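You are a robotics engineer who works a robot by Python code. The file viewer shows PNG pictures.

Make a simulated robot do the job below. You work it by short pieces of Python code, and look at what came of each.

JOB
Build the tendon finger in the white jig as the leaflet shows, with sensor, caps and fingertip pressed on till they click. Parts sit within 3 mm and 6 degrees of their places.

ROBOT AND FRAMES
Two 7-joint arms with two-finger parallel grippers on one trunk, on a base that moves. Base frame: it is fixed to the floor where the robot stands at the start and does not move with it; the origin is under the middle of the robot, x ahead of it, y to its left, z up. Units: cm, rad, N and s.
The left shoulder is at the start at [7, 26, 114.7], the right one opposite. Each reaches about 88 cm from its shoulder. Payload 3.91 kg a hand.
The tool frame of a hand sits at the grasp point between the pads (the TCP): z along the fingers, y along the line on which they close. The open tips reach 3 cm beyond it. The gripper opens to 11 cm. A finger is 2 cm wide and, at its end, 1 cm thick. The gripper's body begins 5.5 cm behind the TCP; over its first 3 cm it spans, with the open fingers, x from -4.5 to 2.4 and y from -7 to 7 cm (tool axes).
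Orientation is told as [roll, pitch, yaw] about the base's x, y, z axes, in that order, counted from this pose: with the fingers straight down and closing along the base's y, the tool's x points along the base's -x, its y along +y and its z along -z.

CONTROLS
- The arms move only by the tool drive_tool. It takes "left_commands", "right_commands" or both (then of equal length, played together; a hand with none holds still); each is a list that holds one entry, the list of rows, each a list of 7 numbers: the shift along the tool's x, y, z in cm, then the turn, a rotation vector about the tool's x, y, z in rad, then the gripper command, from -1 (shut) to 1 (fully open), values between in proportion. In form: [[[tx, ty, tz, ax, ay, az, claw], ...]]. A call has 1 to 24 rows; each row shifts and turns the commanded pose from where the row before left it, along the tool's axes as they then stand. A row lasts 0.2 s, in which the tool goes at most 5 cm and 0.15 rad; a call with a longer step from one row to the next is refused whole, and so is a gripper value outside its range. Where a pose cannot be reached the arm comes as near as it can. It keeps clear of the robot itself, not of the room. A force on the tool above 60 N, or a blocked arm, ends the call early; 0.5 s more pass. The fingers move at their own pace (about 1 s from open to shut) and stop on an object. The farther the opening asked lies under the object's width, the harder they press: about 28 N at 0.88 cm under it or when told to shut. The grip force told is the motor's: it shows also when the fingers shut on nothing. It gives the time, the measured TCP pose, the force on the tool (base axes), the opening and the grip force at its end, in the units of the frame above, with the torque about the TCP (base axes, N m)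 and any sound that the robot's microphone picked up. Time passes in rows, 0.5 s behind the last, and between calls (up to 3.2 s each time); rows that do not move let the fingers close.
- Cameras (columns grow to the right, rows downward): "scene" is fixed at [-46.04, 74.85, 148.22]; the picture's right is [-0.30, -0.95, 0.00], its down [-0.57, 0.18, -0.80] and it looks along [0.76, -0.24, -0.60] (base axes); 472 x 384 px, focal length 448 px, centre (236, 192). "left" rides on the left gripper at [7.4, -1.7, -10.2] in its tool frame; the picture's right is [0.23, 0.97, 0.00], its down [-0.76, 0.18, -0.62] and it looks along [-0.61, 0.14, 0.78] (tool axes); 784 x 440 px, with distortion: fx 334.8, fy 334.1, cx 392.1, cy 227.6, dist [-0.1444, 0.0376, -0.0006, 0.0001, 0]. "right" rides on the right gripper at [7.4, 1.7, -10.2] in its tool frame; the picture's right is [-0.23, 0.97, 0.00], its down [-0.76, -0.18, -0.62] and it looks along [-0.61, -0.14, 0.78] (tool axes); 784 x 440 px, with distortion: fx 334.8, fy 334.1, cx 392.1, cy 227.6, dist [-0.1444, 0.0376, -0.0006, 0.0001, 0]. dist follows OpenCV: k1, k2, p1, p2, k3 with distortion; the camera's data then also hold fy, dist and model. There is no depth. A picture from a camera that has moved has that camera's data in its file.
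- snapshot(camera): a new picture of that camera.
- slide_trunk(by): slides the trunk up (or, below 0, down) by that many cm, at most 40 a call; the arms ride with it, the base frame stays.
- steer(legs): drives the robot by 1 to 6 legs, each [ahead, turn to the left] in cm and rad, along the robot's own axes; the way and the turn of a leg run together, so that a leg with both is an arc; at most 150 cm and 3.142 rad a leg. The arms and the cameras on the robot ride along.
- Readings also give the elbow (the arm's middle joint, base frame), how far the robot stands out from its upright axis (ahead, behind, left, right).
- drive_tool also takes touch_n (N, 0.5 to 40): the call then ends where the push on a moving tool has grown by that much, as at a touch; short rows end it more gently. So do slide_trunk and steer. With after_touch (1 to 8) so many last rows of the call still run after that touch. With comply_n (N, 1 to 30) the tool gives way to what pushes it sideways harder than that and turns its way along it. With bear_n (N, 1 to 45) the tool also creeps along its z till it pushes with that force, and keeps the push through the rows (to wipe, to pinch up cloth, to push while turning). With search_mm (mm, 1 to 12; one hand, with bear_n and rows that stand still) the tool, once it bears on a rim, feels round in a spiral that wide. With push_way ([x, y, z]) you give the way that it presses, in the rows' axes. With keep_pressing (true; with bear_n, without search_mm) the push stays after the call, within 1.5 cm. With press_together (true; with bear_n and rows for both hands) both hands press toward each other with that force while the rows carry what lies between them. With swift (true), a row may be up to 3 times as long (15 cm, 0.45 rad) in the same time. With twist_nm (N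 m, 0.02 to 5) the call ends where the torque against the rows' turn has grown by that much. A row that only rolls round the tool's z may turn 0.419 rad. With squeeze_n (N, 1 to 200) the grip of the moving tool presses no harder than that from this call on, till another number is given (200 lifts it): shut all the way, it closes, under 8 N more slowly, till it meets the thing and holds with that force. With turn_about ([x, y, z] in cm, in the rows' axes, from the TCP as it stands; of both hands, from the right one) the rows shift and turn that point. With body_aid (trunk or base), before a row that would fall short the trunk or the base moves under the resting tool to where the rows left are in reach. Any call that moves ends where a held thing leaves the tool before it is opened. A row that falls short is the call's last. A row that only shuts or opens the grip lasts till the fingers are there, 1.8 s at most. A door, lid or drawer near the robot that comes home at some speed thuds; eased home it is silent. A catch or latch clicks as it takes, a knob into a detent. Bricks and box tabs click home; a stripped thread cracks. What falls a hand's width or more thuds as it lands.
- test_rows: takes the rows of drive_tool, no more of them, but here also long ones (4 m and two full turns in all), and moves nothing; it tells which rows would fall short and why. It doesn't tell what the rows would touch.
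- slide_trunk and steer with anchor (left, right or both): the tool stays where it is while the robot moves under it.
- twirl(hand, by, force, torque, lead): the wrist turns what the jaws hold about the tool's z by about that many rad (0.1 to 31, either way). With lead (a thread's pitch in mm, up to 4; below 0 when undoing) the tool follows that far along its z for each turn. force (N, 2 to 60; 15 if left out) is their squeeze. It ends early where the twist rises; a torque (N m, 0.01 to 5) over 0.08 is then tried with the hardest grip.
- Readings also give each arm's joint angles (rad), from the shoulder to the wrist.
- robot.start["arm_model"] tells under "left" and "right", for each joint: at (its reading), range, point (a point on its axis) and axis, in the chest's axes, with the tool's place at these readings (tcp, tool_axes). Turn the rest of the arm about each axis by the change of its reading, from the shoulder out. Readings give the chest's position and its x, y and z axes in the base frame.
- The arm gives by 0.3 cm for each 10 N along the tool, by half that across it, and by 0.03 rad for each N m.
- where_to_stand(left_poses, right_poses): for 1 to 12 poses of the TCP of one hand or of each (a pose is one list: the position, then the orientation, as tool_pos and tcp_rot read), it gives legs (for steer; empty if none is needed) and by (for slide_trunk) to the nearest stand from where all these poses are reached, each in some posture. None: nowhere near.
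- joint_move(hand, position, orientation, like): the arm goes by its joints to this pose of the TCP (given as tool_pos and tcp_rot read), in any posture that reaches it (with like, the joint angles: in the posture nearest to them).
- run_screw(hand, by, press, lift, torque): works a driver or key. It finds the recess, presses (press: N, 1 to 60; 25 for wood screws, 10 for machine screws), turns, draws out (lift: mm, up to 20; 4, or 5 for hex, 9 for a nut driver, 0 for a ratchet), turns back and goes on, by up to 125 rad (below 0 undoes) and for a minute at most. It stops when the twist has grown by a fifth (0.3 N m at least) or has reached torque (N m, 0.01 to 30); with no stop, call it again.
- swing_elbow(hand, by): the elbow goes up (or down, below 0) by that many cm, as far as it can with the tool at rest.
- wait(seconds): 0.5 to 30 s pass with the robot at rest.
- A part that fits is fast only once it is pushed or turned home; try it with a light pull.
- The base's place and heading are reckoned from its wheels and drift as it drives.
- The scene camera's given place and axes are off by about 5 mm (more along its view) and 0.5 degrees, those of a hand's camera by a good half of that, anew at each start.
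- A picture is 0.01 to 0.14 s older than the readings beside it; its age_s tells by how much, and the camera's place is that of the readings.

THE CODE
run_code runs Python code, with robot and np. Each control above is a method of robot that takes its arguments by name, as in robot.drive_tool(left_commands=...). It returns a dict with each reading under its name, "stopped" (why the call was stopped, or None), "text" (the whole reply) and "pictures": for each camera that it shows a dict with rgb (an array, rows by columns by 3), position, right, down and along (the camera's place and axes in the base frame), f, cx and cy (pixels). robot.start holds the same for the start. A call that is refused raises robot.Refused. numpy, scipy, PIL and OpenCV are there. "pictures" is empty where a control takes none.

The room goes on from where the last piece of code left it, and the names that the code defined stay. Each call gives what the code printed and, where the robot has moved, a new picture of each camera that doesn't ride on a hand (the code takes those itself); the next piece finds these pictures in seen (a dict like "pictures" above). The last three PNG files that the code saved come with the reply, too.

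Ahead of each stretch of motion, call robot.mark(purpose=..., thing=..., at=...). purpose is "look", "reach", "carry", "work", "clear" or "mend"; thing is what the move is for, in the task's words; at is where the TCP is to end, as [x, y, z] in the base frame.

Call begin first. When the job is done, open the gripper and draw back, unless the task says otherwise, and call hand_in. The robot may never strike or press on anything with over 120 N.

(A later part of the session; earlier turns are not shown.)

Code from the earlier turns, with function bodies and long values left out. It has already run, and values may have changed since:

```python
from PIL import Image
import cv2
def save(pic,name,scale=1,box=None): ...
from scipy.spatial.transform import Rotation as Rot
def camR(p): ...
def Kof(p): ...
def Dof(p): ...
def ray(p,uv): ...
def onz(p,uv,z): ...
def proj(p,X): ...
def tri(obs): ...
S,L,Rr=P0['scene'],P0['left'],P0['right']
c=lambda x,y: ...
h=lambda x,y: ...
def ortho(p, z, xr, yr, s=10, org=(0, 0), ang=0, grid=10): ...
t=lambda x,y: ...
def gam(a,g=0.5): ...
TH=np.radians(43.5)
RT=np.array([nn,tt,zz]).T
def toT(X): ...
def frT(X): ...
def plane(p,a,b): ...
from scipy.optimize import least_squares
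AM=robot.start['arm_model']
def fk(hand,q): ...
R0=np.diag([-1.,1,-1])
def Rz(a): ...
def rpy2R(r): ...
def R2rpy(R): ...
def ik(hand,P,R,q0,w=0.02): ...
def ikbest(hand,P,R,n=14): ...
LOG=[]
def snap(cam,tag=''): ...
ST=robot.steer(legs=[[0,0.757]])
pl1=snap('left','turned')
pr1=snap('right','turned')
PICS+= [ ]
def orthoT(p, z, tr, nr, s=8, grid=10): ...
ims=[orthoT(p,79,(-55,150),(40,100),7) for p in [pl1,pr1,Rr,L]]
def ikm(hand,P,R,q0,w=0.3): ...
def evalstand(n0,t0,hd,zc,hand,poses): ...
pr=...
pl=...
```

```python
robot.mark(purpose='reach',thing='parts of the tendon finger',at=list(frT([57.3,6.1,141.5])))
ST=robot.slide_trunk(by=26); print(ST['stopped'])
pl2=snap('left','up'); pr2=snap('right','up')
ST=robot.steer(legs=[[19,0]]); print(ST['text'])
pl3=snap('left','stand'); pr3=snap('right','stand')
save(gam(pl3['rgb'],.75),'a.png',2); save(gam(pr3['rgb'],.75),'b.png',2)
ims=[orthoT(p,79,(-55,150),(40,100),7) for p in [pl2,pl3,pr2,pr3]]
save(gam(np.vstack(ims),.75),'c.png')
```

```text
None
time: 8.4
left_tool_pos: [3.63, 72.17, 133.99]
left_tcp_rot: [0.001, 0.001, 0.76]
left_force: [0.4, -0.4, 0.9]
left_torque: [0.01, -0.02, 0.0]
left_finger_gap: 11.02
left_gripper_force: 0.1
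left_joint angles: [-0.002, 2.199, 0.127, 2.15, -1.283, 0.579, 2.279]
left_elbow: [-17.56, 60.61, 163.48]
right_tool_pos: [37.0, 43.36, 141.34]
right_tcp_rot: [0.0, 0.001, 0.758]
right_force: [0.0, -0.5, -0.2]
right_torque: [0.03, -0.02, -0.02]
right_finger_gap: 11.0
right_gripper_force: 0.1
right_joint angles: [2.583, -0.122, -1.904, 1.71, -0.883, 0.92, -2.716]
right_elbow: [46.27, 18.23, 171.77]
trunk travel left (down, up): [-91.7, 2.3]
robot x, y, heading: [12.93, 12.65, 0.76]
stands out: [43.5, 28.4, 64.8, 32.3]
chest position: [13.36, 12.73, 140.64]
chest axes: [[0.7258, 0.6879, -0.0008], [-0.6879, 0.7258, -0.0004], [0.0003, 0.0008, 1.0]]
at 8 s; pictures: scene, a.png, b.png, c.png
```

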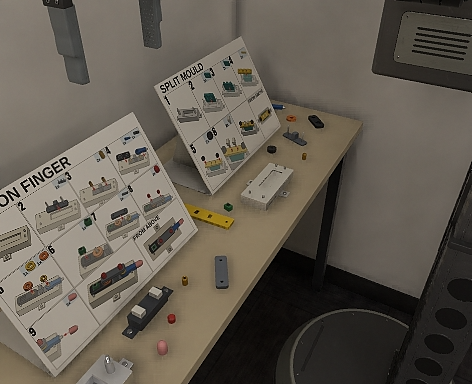

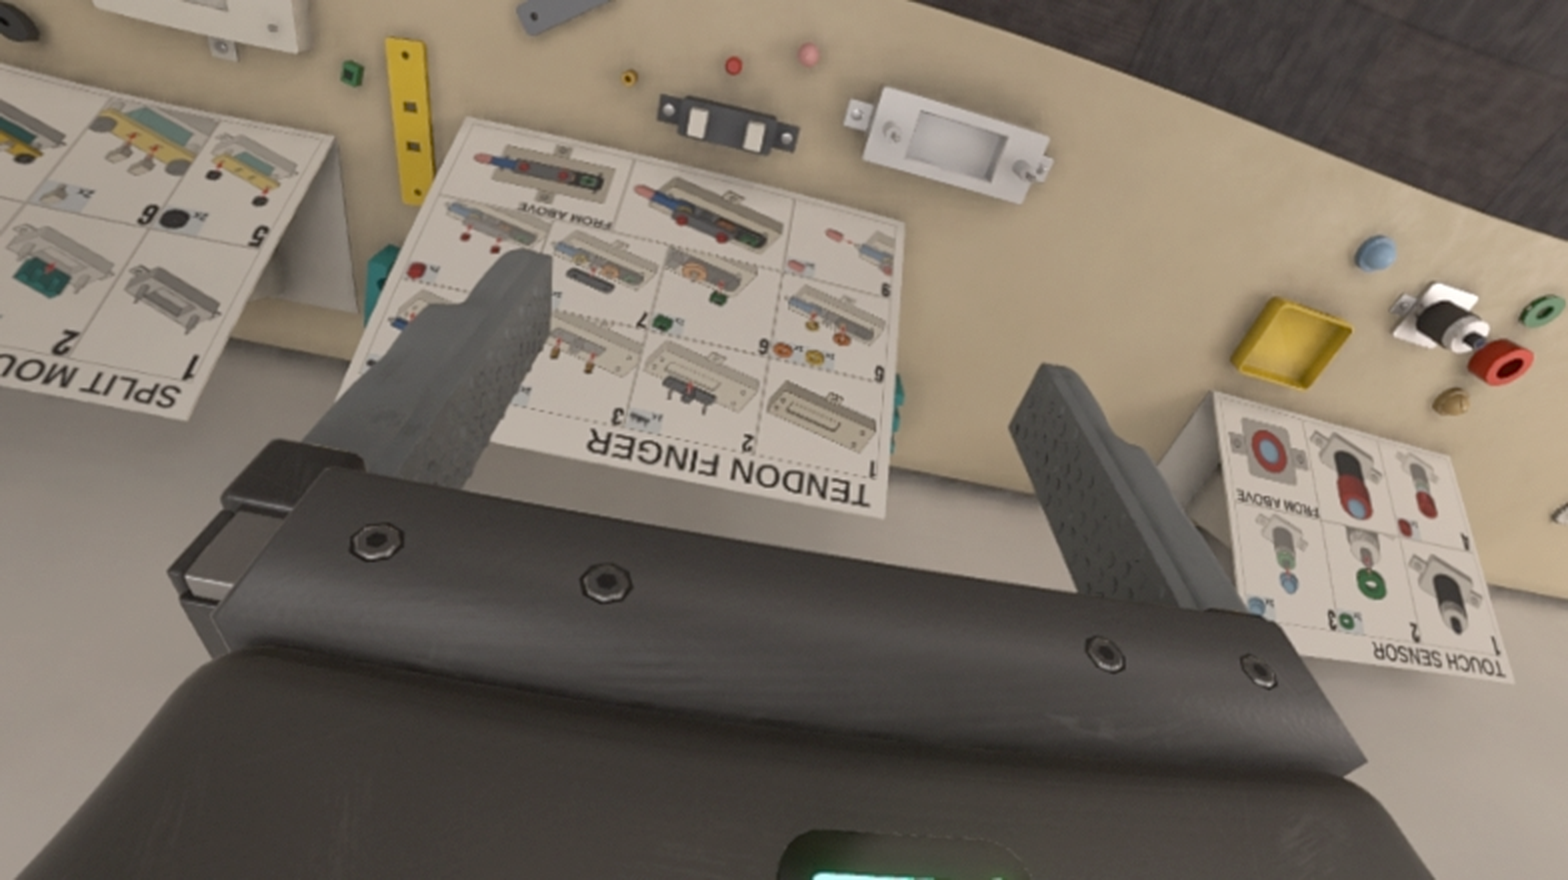

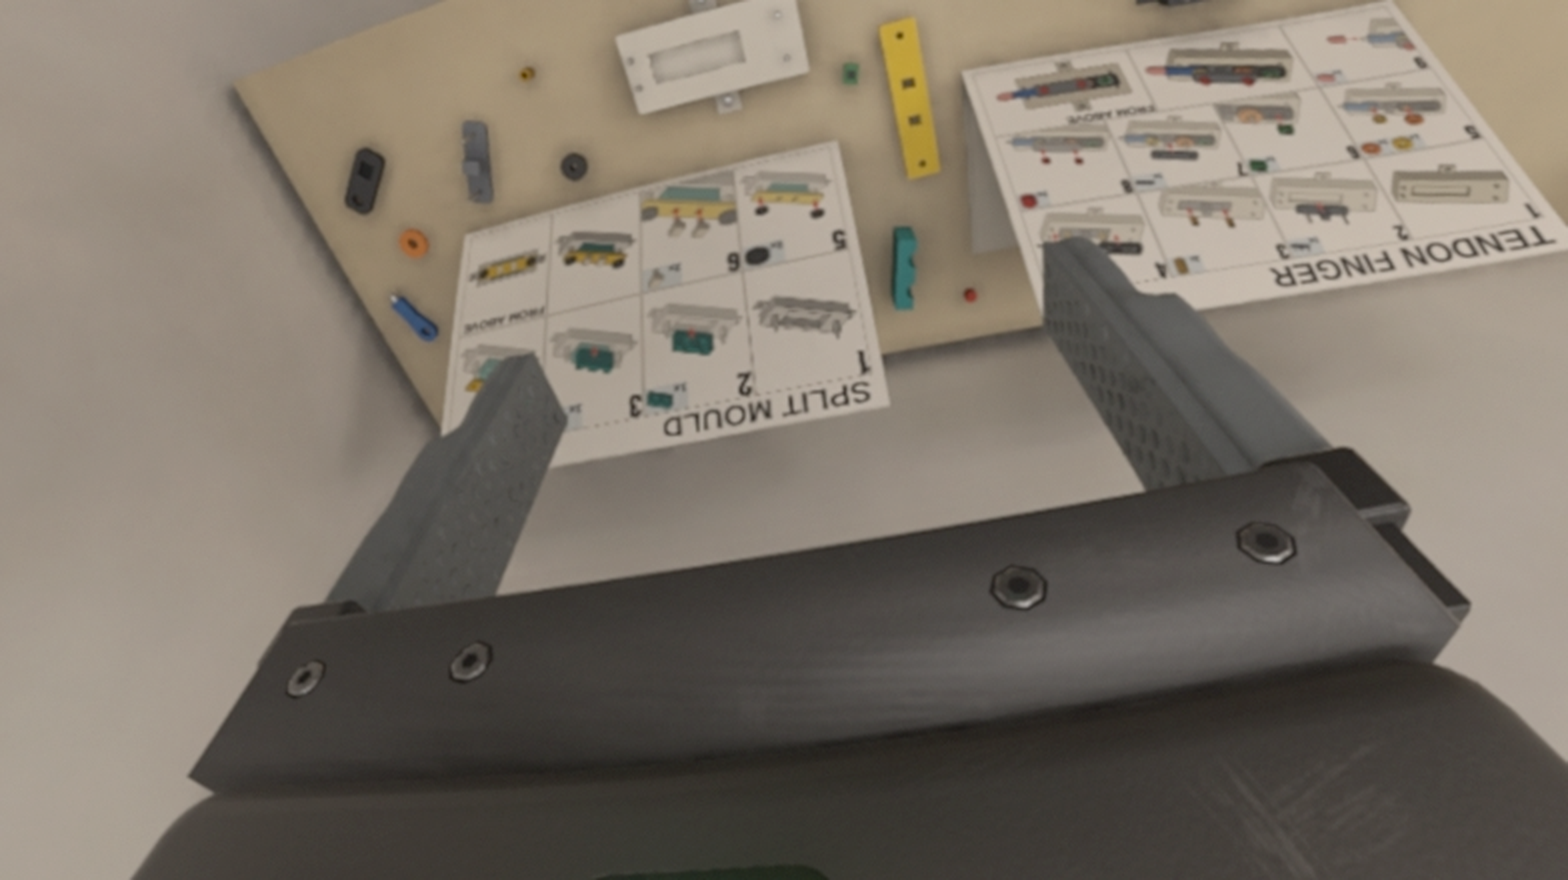

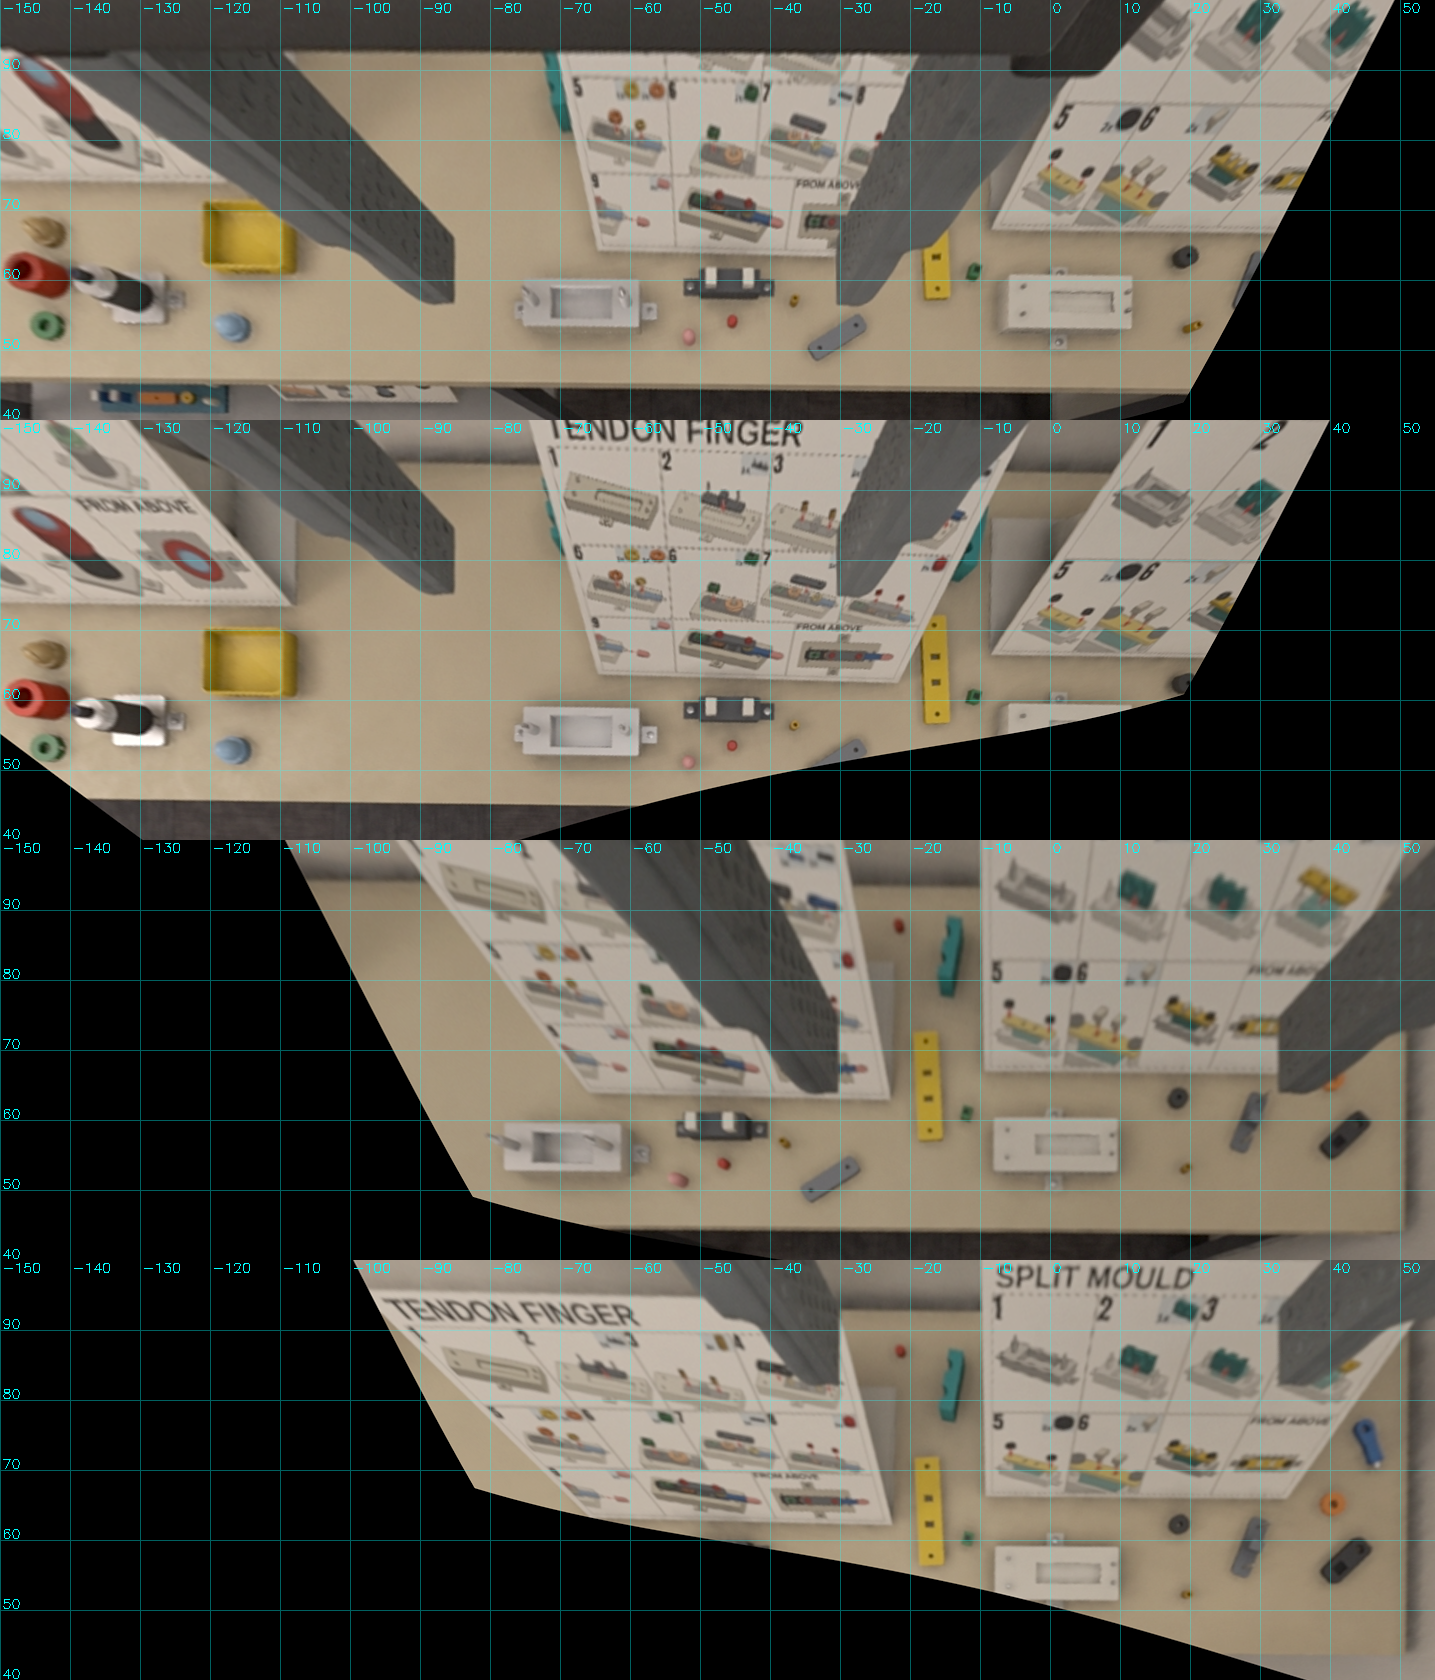

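```python
def chest():
    return np.array(ST['chest position']),np.array(ST['chest axes']).T
def RyawT(deg): return Rz(TH+np.radians(deg))@R0
def ikT(hand,XT,R,q0):
    pc,Rc=chest(); return ikm(hand,Rc.T@(frT(XT)-pc),Rc.T@R,np.array(q0,float))
def fkT(hand,q):
    pc,Rc=chest(); p,R,pts=fk(hand,q); return toT(Rc@p+pc),RT.T@Rc@R,toT(pts@Rc.T+pc)
qn=np.array(ST['right_joint angles'])
qt,e=ikT('right',(59,-28,95),RyawT(-20),[0.1,0.1,0,1.8,0.3,-1.9,0.2]); print(qt,e)
for s in np.linspace(0,1,11):
    p,R,pts=fkT('right',qn+(qt-qn)*s); print(p.round(0),R[:,2].round(2),pts[3].round(0),pts[4].round(0))
print(toT(tri([(pr3,h(888,405)),(pl3,h(187,418))])[0]), toT(tri([(pr3,h(836,141)),(pl3,h(334,136))])[0]))
print(toT(tri([(pr3,h(899,36)),(pl3,h(405,55))])[0]),tri([(pr3,h(899,36)),(pl3,h(405,55))])[1])
```

```text
[ 0.024  0.001  0.059  2.     0.    -1.997  0.29 ] 0.6371355391301663
[ 57.   6. 141.] [ 0. -0. -1.] [ 46. -18. 172.] [ 51.   3. 165.]
[ 54.  14. 138.] [-0.08  0.3  -0.95] [ 53. -19. 166.] [ 53.   4. 161.]
[ 51.  22. 139.] [-0.19  0.63 -0.76] [ 58. -19. 159.] [ 54.   4. 158.]
[ 51.  26. 144.] [-0.21  0.88 -0.42] [ 62. -20. 150.] [ 56.   2. 155.]
[ 56.  26. 150.] [-0.05  1.   -0.06] [ 63. -20. 142.] [ 59.   0. 152.]
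[ 65.  22. 153.] [0.28 0.94 0.18] [ 62. -21. 132.] [ 61.  -3. 147.]
[ 75.  14. 149.] [0.64 0.75 0.17] [ 59. -22. 124.] [ 64.  -7. 141.]
[ 83.   3. 137.] [ 0.87  0.47 -0.1 ] [ 54. -23. 116.] [ 64. -12. 134.]
[ 83.  -9. 122.] [ 0.84  0.21 -0.5 ] [ 47. -24. 110.] [ 63. -17. 125.]
[ 74. -20. 106.] [ 0.52  0.03 -0.85] [ 39. -25. 105.] [ 59. -22. 117.]
[ 59. -28.  95.] [ 0.03 -0.   -1.  ] [ 29. -26. 103.] [ 52. -28. 110.]
[ 81.382   8.976 106.043] [66.229  9.187 80.097]
[57.779 16.896 80.403] [0.043, 0.043]
at 8 s; pictures: none, as the robot has not moved
```

```python
def RT_(yaw,pitch=0,roll=0):
    # table-frame yaw (deg); pitch>0 leans the fingers forward (away from the camera side); roll about the hand's forward axis
    return Rz(TH+np.radians(yaw))@Rot.from_euler('y',-np.radians(pitch)).as_matrix()@Rot.from_euler('x',np.radians(roll)).as_matrix()@R0
X=(54,-28,99); R=RT_(-10,18)
qt,e=ikT('right',X,R,[0.1,0.1,0,1.8,0.3,-1.9,0.2]); print(qt,e)
for s in np.linspace(0.6,1,9):
    p,R_,pts=fkT('right',qn+(qt-qn)*s); print(p.round(0),R_[:,2].round(2),pts[3].round(0),pts[4].round(0))
robot.mark(purpose='reach',thing='grey base link with two pins',at=list(frT(X)))
try:
    ST=robot.joint_move(hand='right',position=list(frT(X)),orientation=list(R2rpy(R)),like=list(qt)); print(ST['text'])
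    pr4=snap('right','base hi'); save(gam(pr4['rgb'],.75),'a.png',2)
except robot.Refused as ex: print('refused',ex)
```

```text
[-0.115  0.463 -0.473  2.354  0.55  -1.825  0.254] 0.000567639382385928
[ 71.  10. 139.] [0.59 0.79 0.17] [ 57. -32. 121.] [ 60. -12. 132.]
[ 73.   5. 135.] [0.74 0.67 0.08] [ 54. -33. 117.] [ 59. -14. 129.]
[ 75.  -0. 130.] [ 0.84  0.53 -0.05] [ 51. -34. 113.] [ 57. -16. 126.]
[ 75.  -5. 124.] [ 0.89  0.4  -0.22] [ 47. -36. 111.] [ 55. -18. 123.]
[ 74. -11. 118.] [ 0.88  0.27 -0.4 ] [ 42. -37. 108.] [ 53. -20. 120.]
[ 71. -16. 112.] [ 0.8   0.15 -0.58] [ 38. -38. 107.] [ 51. -22. 118.]
[ 66. -20. 107.] [ 0.67  0.06 -0.74] [ 33. -39. 106.] [ 48. -24. 116.]
[ 61. -24. 102.] [ 0.5  -0.01 -0.86] [ 29. -40. 106.] [ 45. -26. 114.]
[ 54. -28.  99.] [ 0.3  -0.05 -0.95] [ 24. -42. 106.] [ 42. -28. 113.]
time: 14.6
left_tool_pos: [3.56, 72.05, 133.96]
left_tcp_rot: [0.002, -0.001, 0.76]
left_force: [-0.4, -0.3, -0.1]
left_torque: [0.04, 0.02, -0.02]
left_finger_gap: 11.02
left_gripper_force: 0.1
left_joint angles: [-0.002, 2.199, 0.127, 2.15, -1.285, 0.581, 2.278]
left_elbow: [-18.22, 60.13, 163.18]
right_tool_pos: [58.29, 16.97, 99.0]
right_tcp_rot: [-0.002, -0.313, 0.586]
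right_force: [0.5, 0.7, -0.7]
right_torque: [0.01, 0.01, -0.02]
right_finger_gap: 11.0
right_gripper_force: 0.0
right_joint angles: [-0.122, 0.45, -0.456, 2.353, 0.524, -1.826, 0.26]
right_elbow: [45.81, -13.49, 105.91]
trunk travel left (down, up): [-91.7, 2.3]
robot x, y, heading: [12.92, 12.64, 0.76]
stands out: [39.2, 28.4, 64.8, 48.9]
chest position: [13.27, 12.65, 140.68]
chest axes: [[0.7257, 0.688, 0.0], [-0.688, 0.7257, -0.0002], [-0.0001, 0.0002, 1.0]]
at 15 s; pictures: scene, a.png
```

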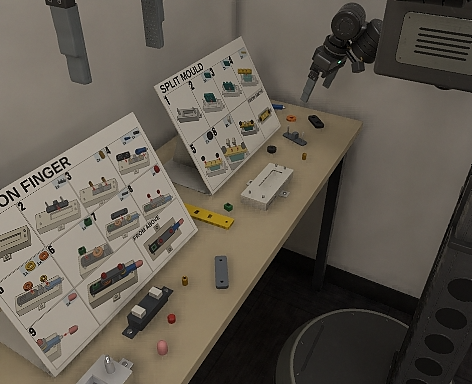

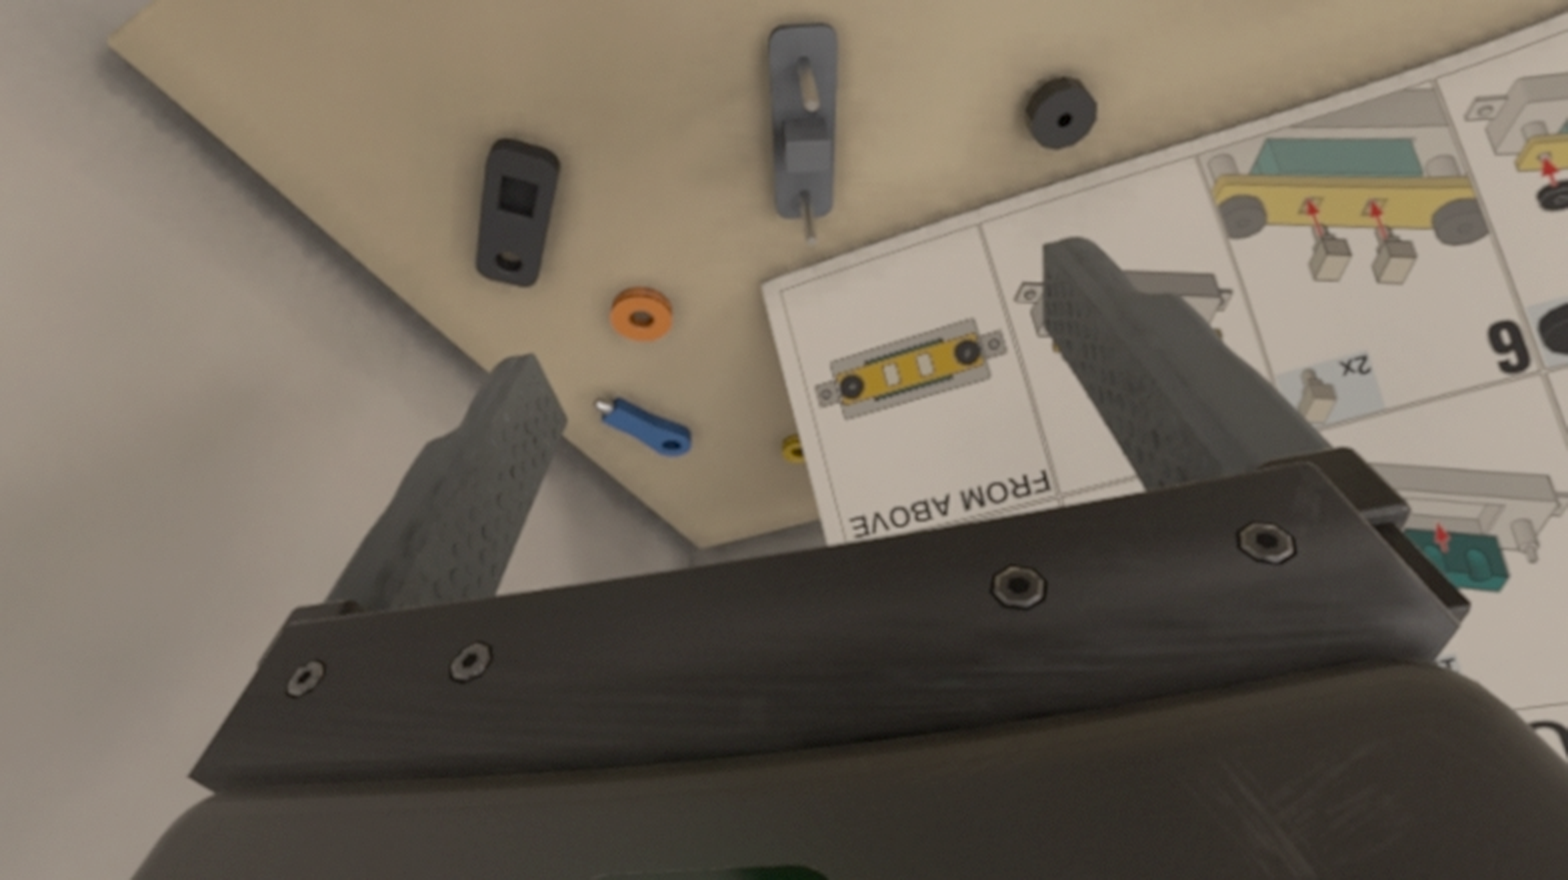

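```python
def crop(p,box,s,name=None,g=.7):
    im=Image.fromarray(gam(p['rgb'],g)).crop(box); im=im.resize((im.width*s,im.height*s),Image.BICUBIC)
    if name: im.save(name)
    return np.array(im)
crop(pr4,(360,0,450,130),10,'a.png')
crop(pr4,(225,60,420,245),7,'b.png')
print('yellow',toT(onz(pr4,h(798,452),79.6)))
# rectify tendon leaflet
def rect(p,quad,W=1400,H=1000):
    und=cv2.undistortPointsIter(np.array(quad,float).reshape(-1,1,2),Kof(p),Dof(p),None,None,(3,50,1e-9)).reshape(-1,2)
    Hm=cv2.getPerspectiveTransform(np.float32([[0,0],[W,0],[W,H],[0,H]]),np.float32(und))
    U,V=np.meshgrid(np.arange(W),np.arange(H)); q=np.stack([U,V,np.ones_like(U)],-1).reshape(-1,3)@Hm.T
    uv=cv2.projectPoints(q.astype(float),np.zeros(3),np.zeros(3),Kof(p),Dof(p))[0].reshape(H,W,2).astype(np.float32)
    return cv2.remap(p['rgb'],uv[...,0],uv[...,1],cv2.INTER_CUBIC)
def planeview(p,O,U,V,W,H):
    a,b=np.meshgrid(np.arange(W)/W,np.arange(H)/H); X=np.array(O)+a[...,None]*np.array(U)+b[...,None]*np.array(V)
    Xc=(X-p['position'])@camR(p); x=Xc[...,0]/Xc[...,2];y=Xc[...,1]/Xc[...,2];r2=x*x+y*y
    k1,k2,p1,p2,k3=Dof(p); f=1+k1*r2+k2*r2*r2; K=Kof(p)
    mu=K[0,0]*(x*f+2*p1*x*y+p2*(r2+2*x*x))+K[0,2]; mv=K[1,1]*(y*f+p1*(r2+2*y*y)+2*p2*x*y)+K[1,2]
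    return cv2.remap(p['rgb'],mu.astype(np.float32),mv.astype(np.float32),cv2.INTER_CUBIC)
O=frT([78.7,64.6,106.4]);U=frT([77.4,22.8,106.4])-O;V=frT([64.3,64.6,79.3])-O
save(np.vstack([gam(planeview(p,O,U,V,1100,800),.8) for p in [S,pl2]]),'c.png')
```

```text
yellow [ 82.126 -37.02   79.6  ]
at 15 s; pictures: a.png, b.png, c.png
```

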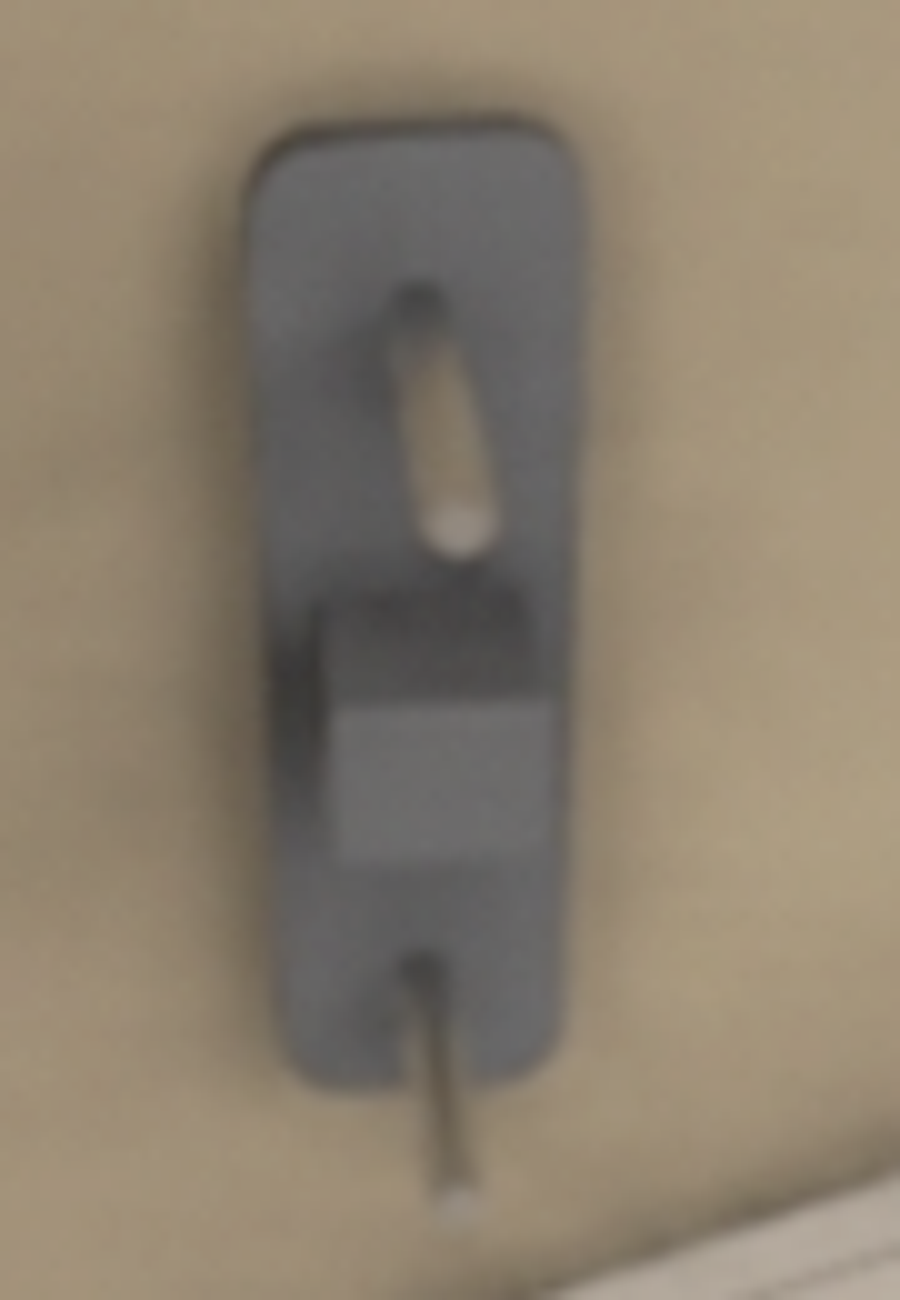

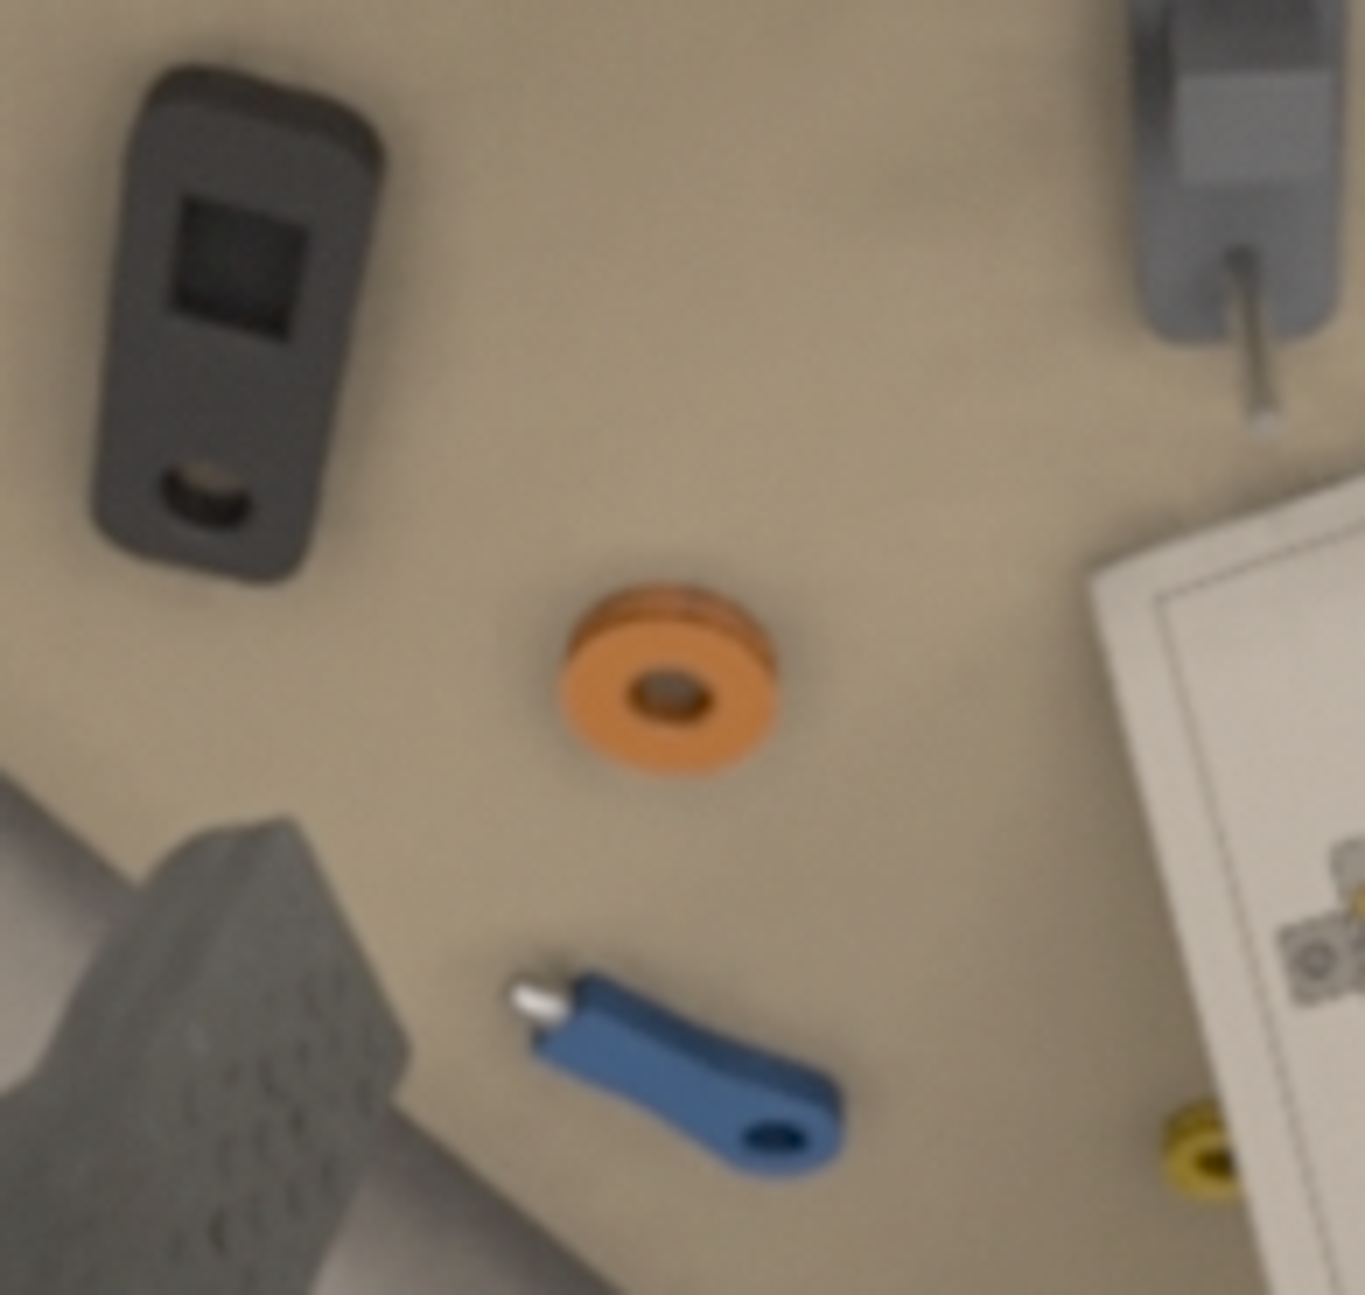

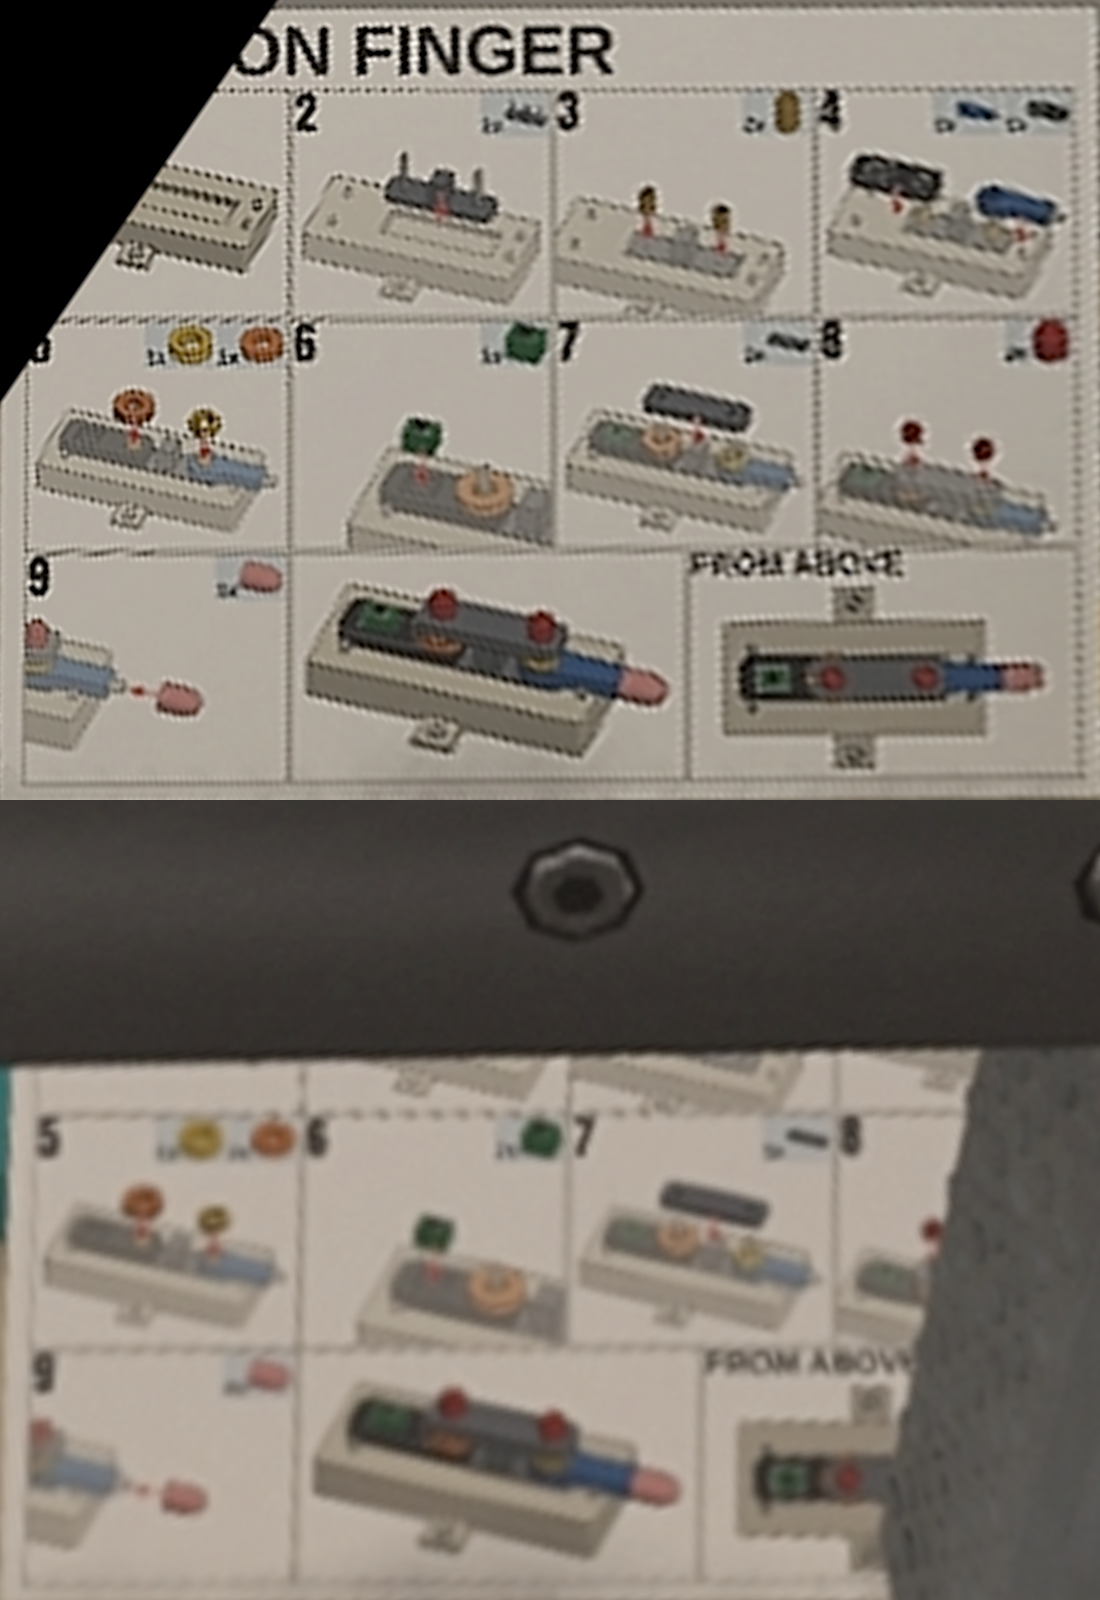

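```python
k=lambda x,y:(360+x/10-.5,y/10-.5)
z=79.5
pts={n:toT(onz(pr4,k(*uv),z)) for n,uv in dict(end1=(415,138),pin1=(418,315),blk1=(432,597),pin2=(422,975),end2=(425,1092),l=(255,400),r=(585,400)).items()}
ax=pts['end2']-pts['end1']; Lb=np.linalg.norm(ax); ax/=Lb
print(Lb,np.degrees(np.arctan2(ax[1],ax[0])),{n:round(float((p-pts['end1'])@ax),2) for n,p in pts.items()},np.linalg.norm(pts['l']-pts['r']))
for dz in [1.4,1.6,1.8,2.0]:
    q=[toT(onz(pr4,k(*uv),z+dz)) for uv in [(332,708),(555,698),(550,858),(338,866)]]
    print(dz,[round(float((p-pts['end1'])@ax),2) for p in q],np.linalg.norm(q[0]-q[1]),np.mean(q,0))
for dz in [2.6,2.8,3.0,3.2]:
    print(dz,[round(float((toT(onz(pr4,k(*uv),z+dz))-pts['end1'])@ax),2) for uv in [(460,530),(457,1203)]])
print(pts)
O=frT([78.7,64.6,106.4]);U=frT([77.4,22.8,106.4])-O;V=frT([64.3,64.6,79.3])-O
save(gam(planeview(L,O+U*0.48,U*.52,V,1000,1400),.8),'a.png')
```

```text
8.978617337435697 -20.72375212929989 {'end1': 0.0, 'pin1': 1.4, 'blk1': 3.86, 'pin2': 7.65, 'end2': 8.98, 'l': 2.03, 'r': 2.19} 2.6884577821884923
1.4 [4.03, 4.06, 5.58, 5.53] 1.8475050186940383 [ 59.763 -27.873  80.9  ]
1.6 [3.91, 3.94, 5.45, 5.4] 1.8330826532085245 [ 59.642 -27.846  81.1  ]
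1.8 [3.8, 3.83, 5.32, 5.28] 1.818660287723012 [ 59.521 -27.819  81.3  ]
2.0 [3.68, 3.71, 5.19, 5.15] 1.8042379222375082 [ 59.399 -27.792  81.5  ]
2.6 [1.9, 8.29]
2.8 [1.79, 8.13]
3.0 [1.69, 7.97]
3.2 [1.58, 7.81]
{'end1': array([ 55.248, -26.241,  79.5  ]), 'pin1': array([ 56.563, -26.73 ,  79.5  ]), 'blk1': array([ 58.894, -27.512,  79.5  ]), 'pin2': array([ 62.4  , -28.965,  79.5  ]), 'end2': array([ 63.645, -29.418,  79.5  ]), 'l': array([ 56.679, -28.194,  79.5  ]), 'r': array([ 57.776, -25.739,  79.5  ])}
at 15 s; pictures: a.png
```

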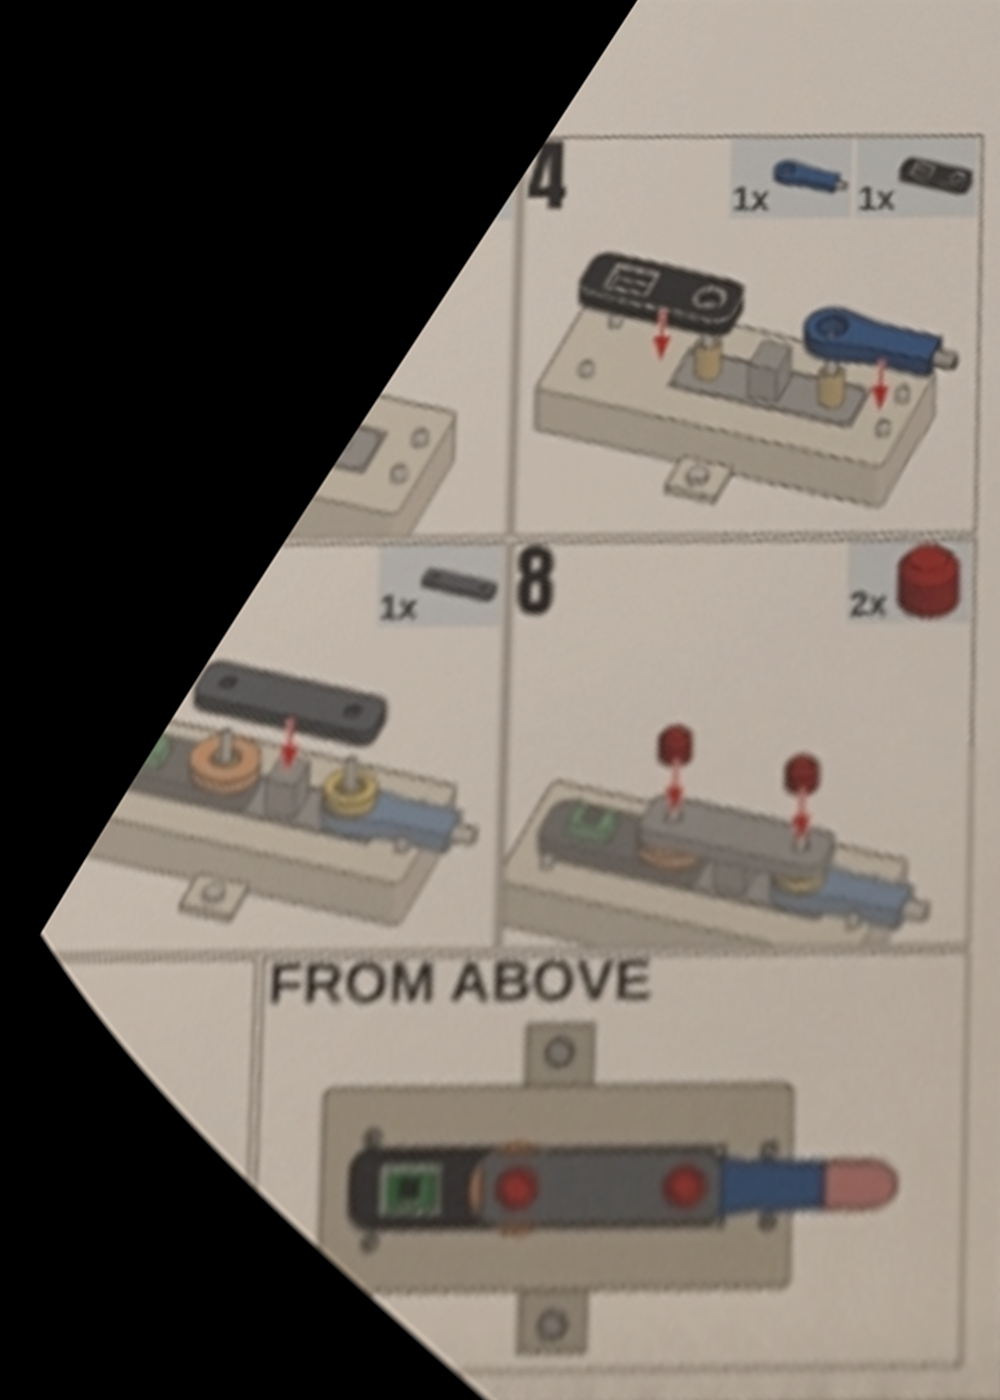

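```python
from scipy.spatial.transform import Slerp
GRIP={'left':1.0,'right':1.0}
def g2c(gap): return float(np.clip(gap/5.5-1,-1,1))
def pose(hand): return np.array(ST[hand+'_tool_pos'],float),rpy2R(ST[hand+'_tcp_rot'])
def yprT(R):
    e=Rot.from_matrix(RT.T@R@R0.T).as_euler('xyz',degrees=True); return np.array([e[2],-e[1],e[0]])
def show(hand):
    p,R=pose(hand)
    snd=[l for l in ST['text'].split('\n') if not any(l.startswith(k) for k in ['time','left_','right_','trunk travel','robot x','stands out','chest '])]
    print('t=%.1f'%ST['time'],hand,'T',toT(p).round(2),'ypr',yprT(R).round(1),'F',toT(ST[hand+'_force']).round(1),'M',toT(ST[hand+'_torque']).round(2),'gap',ST[hand+'_finger_gap'],'gf',ST[hand+'_gripper_force'],'| q',np.round(ST[hand+'_joint angles'],2),'elb',toT(ST[hand+'_elbow']).round(0),'zc',ST['chest position'][2],'stop:',ST['stopped'],snd)
def path(p0,R0_,wps,vmax=4.0,wmax=0.13,blend=3.0,ease=True,nmin=1):
    # wps: list of (pos base, R); returns dense-sampled poses per row
    P=[np.array(p0,float)]+[np.array(w[0],float) for w in wps]; Rs=[R0_]+[w[1] for w in wps]
    cost=[max(np.linalg.norm(P[i+1]-P[i])/vmax,Rot.from_matrix(Rs[i].T@Rs[i+1]).magnitude()/wmax,1e-3) for i in range(len(wps))]
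    s=np.r_[0,np.cumsum(cost)]; sl=Slerp(s,Rot.from_matrix(Rs)); P=np.array(P)
    lin=lambda u:np.array([np.interp(u,s,P[:,k]) for k in range(3)])
    def at(u):
        for i in range(1,len(P)-1):
            la=np.linalg.norm(P[i]-P[i-1])+1e-9; lb=np.linalg.norm(P[i+1]-P[i])+1e-9
            a=s[i]-cost[i-1]*min(.5,blend/la); b=s[i]+cost[i]*min(.5,blend/lb)
            if a<u<b:
                w=(u-a)/(b-a); return (1-w)**2*lin(a)+2*w*(1-w)*P[i]+w*w*lin(b)
        return lin(u)
    T=s[-1]
    if ease and T>1.5:
        n=max(int(np.ceil(T+1.0)),nmin); v=np.ones(n); v[0]=v[-1]=.5
    else: n=max(int(np.ceil(T-1e-6)),nmin); v=np.ones(n)
    us=np.minimum(np.cumsum(v)/v.sum()*T,T)
    return [(at(u),sl(u).as_matrix()) for u in us]
def mkrows(p,R,poses,g0,g1,gspan=(0,1)):
    rows=[]; n=len(poses)
    for i,(p1,R1) in enumerate(poses):
        g=g1 if (i+1)/n>gspan[0] else g0
        rows.append([float(x) for x in np.r_[R.T@(p1-p),Rot.from_matrix(R.T@R1).as_rotvec(),g]]); p,R=p1,R1
    return rows
def drive(hand,rows,quiet=False,**kw):
    global ST
    for i in range(0,len(rows),24):
        ST=robot.drive_tool(**{hand+'_commands':[rows[i:i+24]]},**kw)
        if ST['stopped']: break
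    GRIP[hand]=rows[-1][6]; LOG.append(ST['text'])
    if not quiet: show(hand)
    return ST
def go(hand,wps,gap=None,gat=0,test=False,vmax=4.0,wmax=0.13,blend=3.0,hold=0,nmin=1,ease=True,**kw):
    p,R=pose(hand); W=[]; Rl=R
    for X,Rw in wps:
        Rl=Rl if Rw is None else Rw; W.append((frT(X),Rl))
    g1=GRIP[hand] if gap is None else g2c(gap)
    rows=mkrows(p,R,path(p,R,W,vmax,wmax,blend,ease,nmin),GRIP[hand],g1,(gat,1))+[[0,0,0,0,0,0,g1]]*hold
    if test:
        r=robot.test_rows(**{hand+'_commands':[rows[:24]]}); print(len(rows),r['text']); return r
    return drive(hand,rows,**kw)
def grip(hand,gap,**kw): return drive(hand,[[0,0,0,0,0,0,g2c(gap)]],**kw)
def mark(purpose,thing,XT): robot.mark(purpose=purpose,thing=thing,at=[float(x) for x in frT(XT)])
go('right',[((59.4,-27.8,87.5),RT_(-20.7))],gap=3.6,test=True)
mark('reach','grey base link with two pins',(59.4,-27.8,83))
go('right',[((59.4,-27.8,87.5),RT_(-20.7))],gap=3.6,vmax=3)
pr5=snap('right','base hover'); save(gam(pr5['rgb'],.7),'a.png',2)
print(ST['pictures'].keys())
```

```text
5 every row is in reach
t=16.8 right T [ 59.39 -27.96  87.51] ypr [-20.8   0.1  -0.1] F [ 0.1 -0.2 -0.2] M [ 0.01 -0.01 -0.02] gap 3.57 gf 0.0 | q [ 0.01  0.08 -0.11  1.78  0.36 -1.79  0.12] elb [ 29. -29. 103.] zc 140.71 stop: None ["right joints allow a turn about the tool's z of: [3.316, 0.0]"]
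dict_keys([])
at 17 s; pictures: scene, a.png
```

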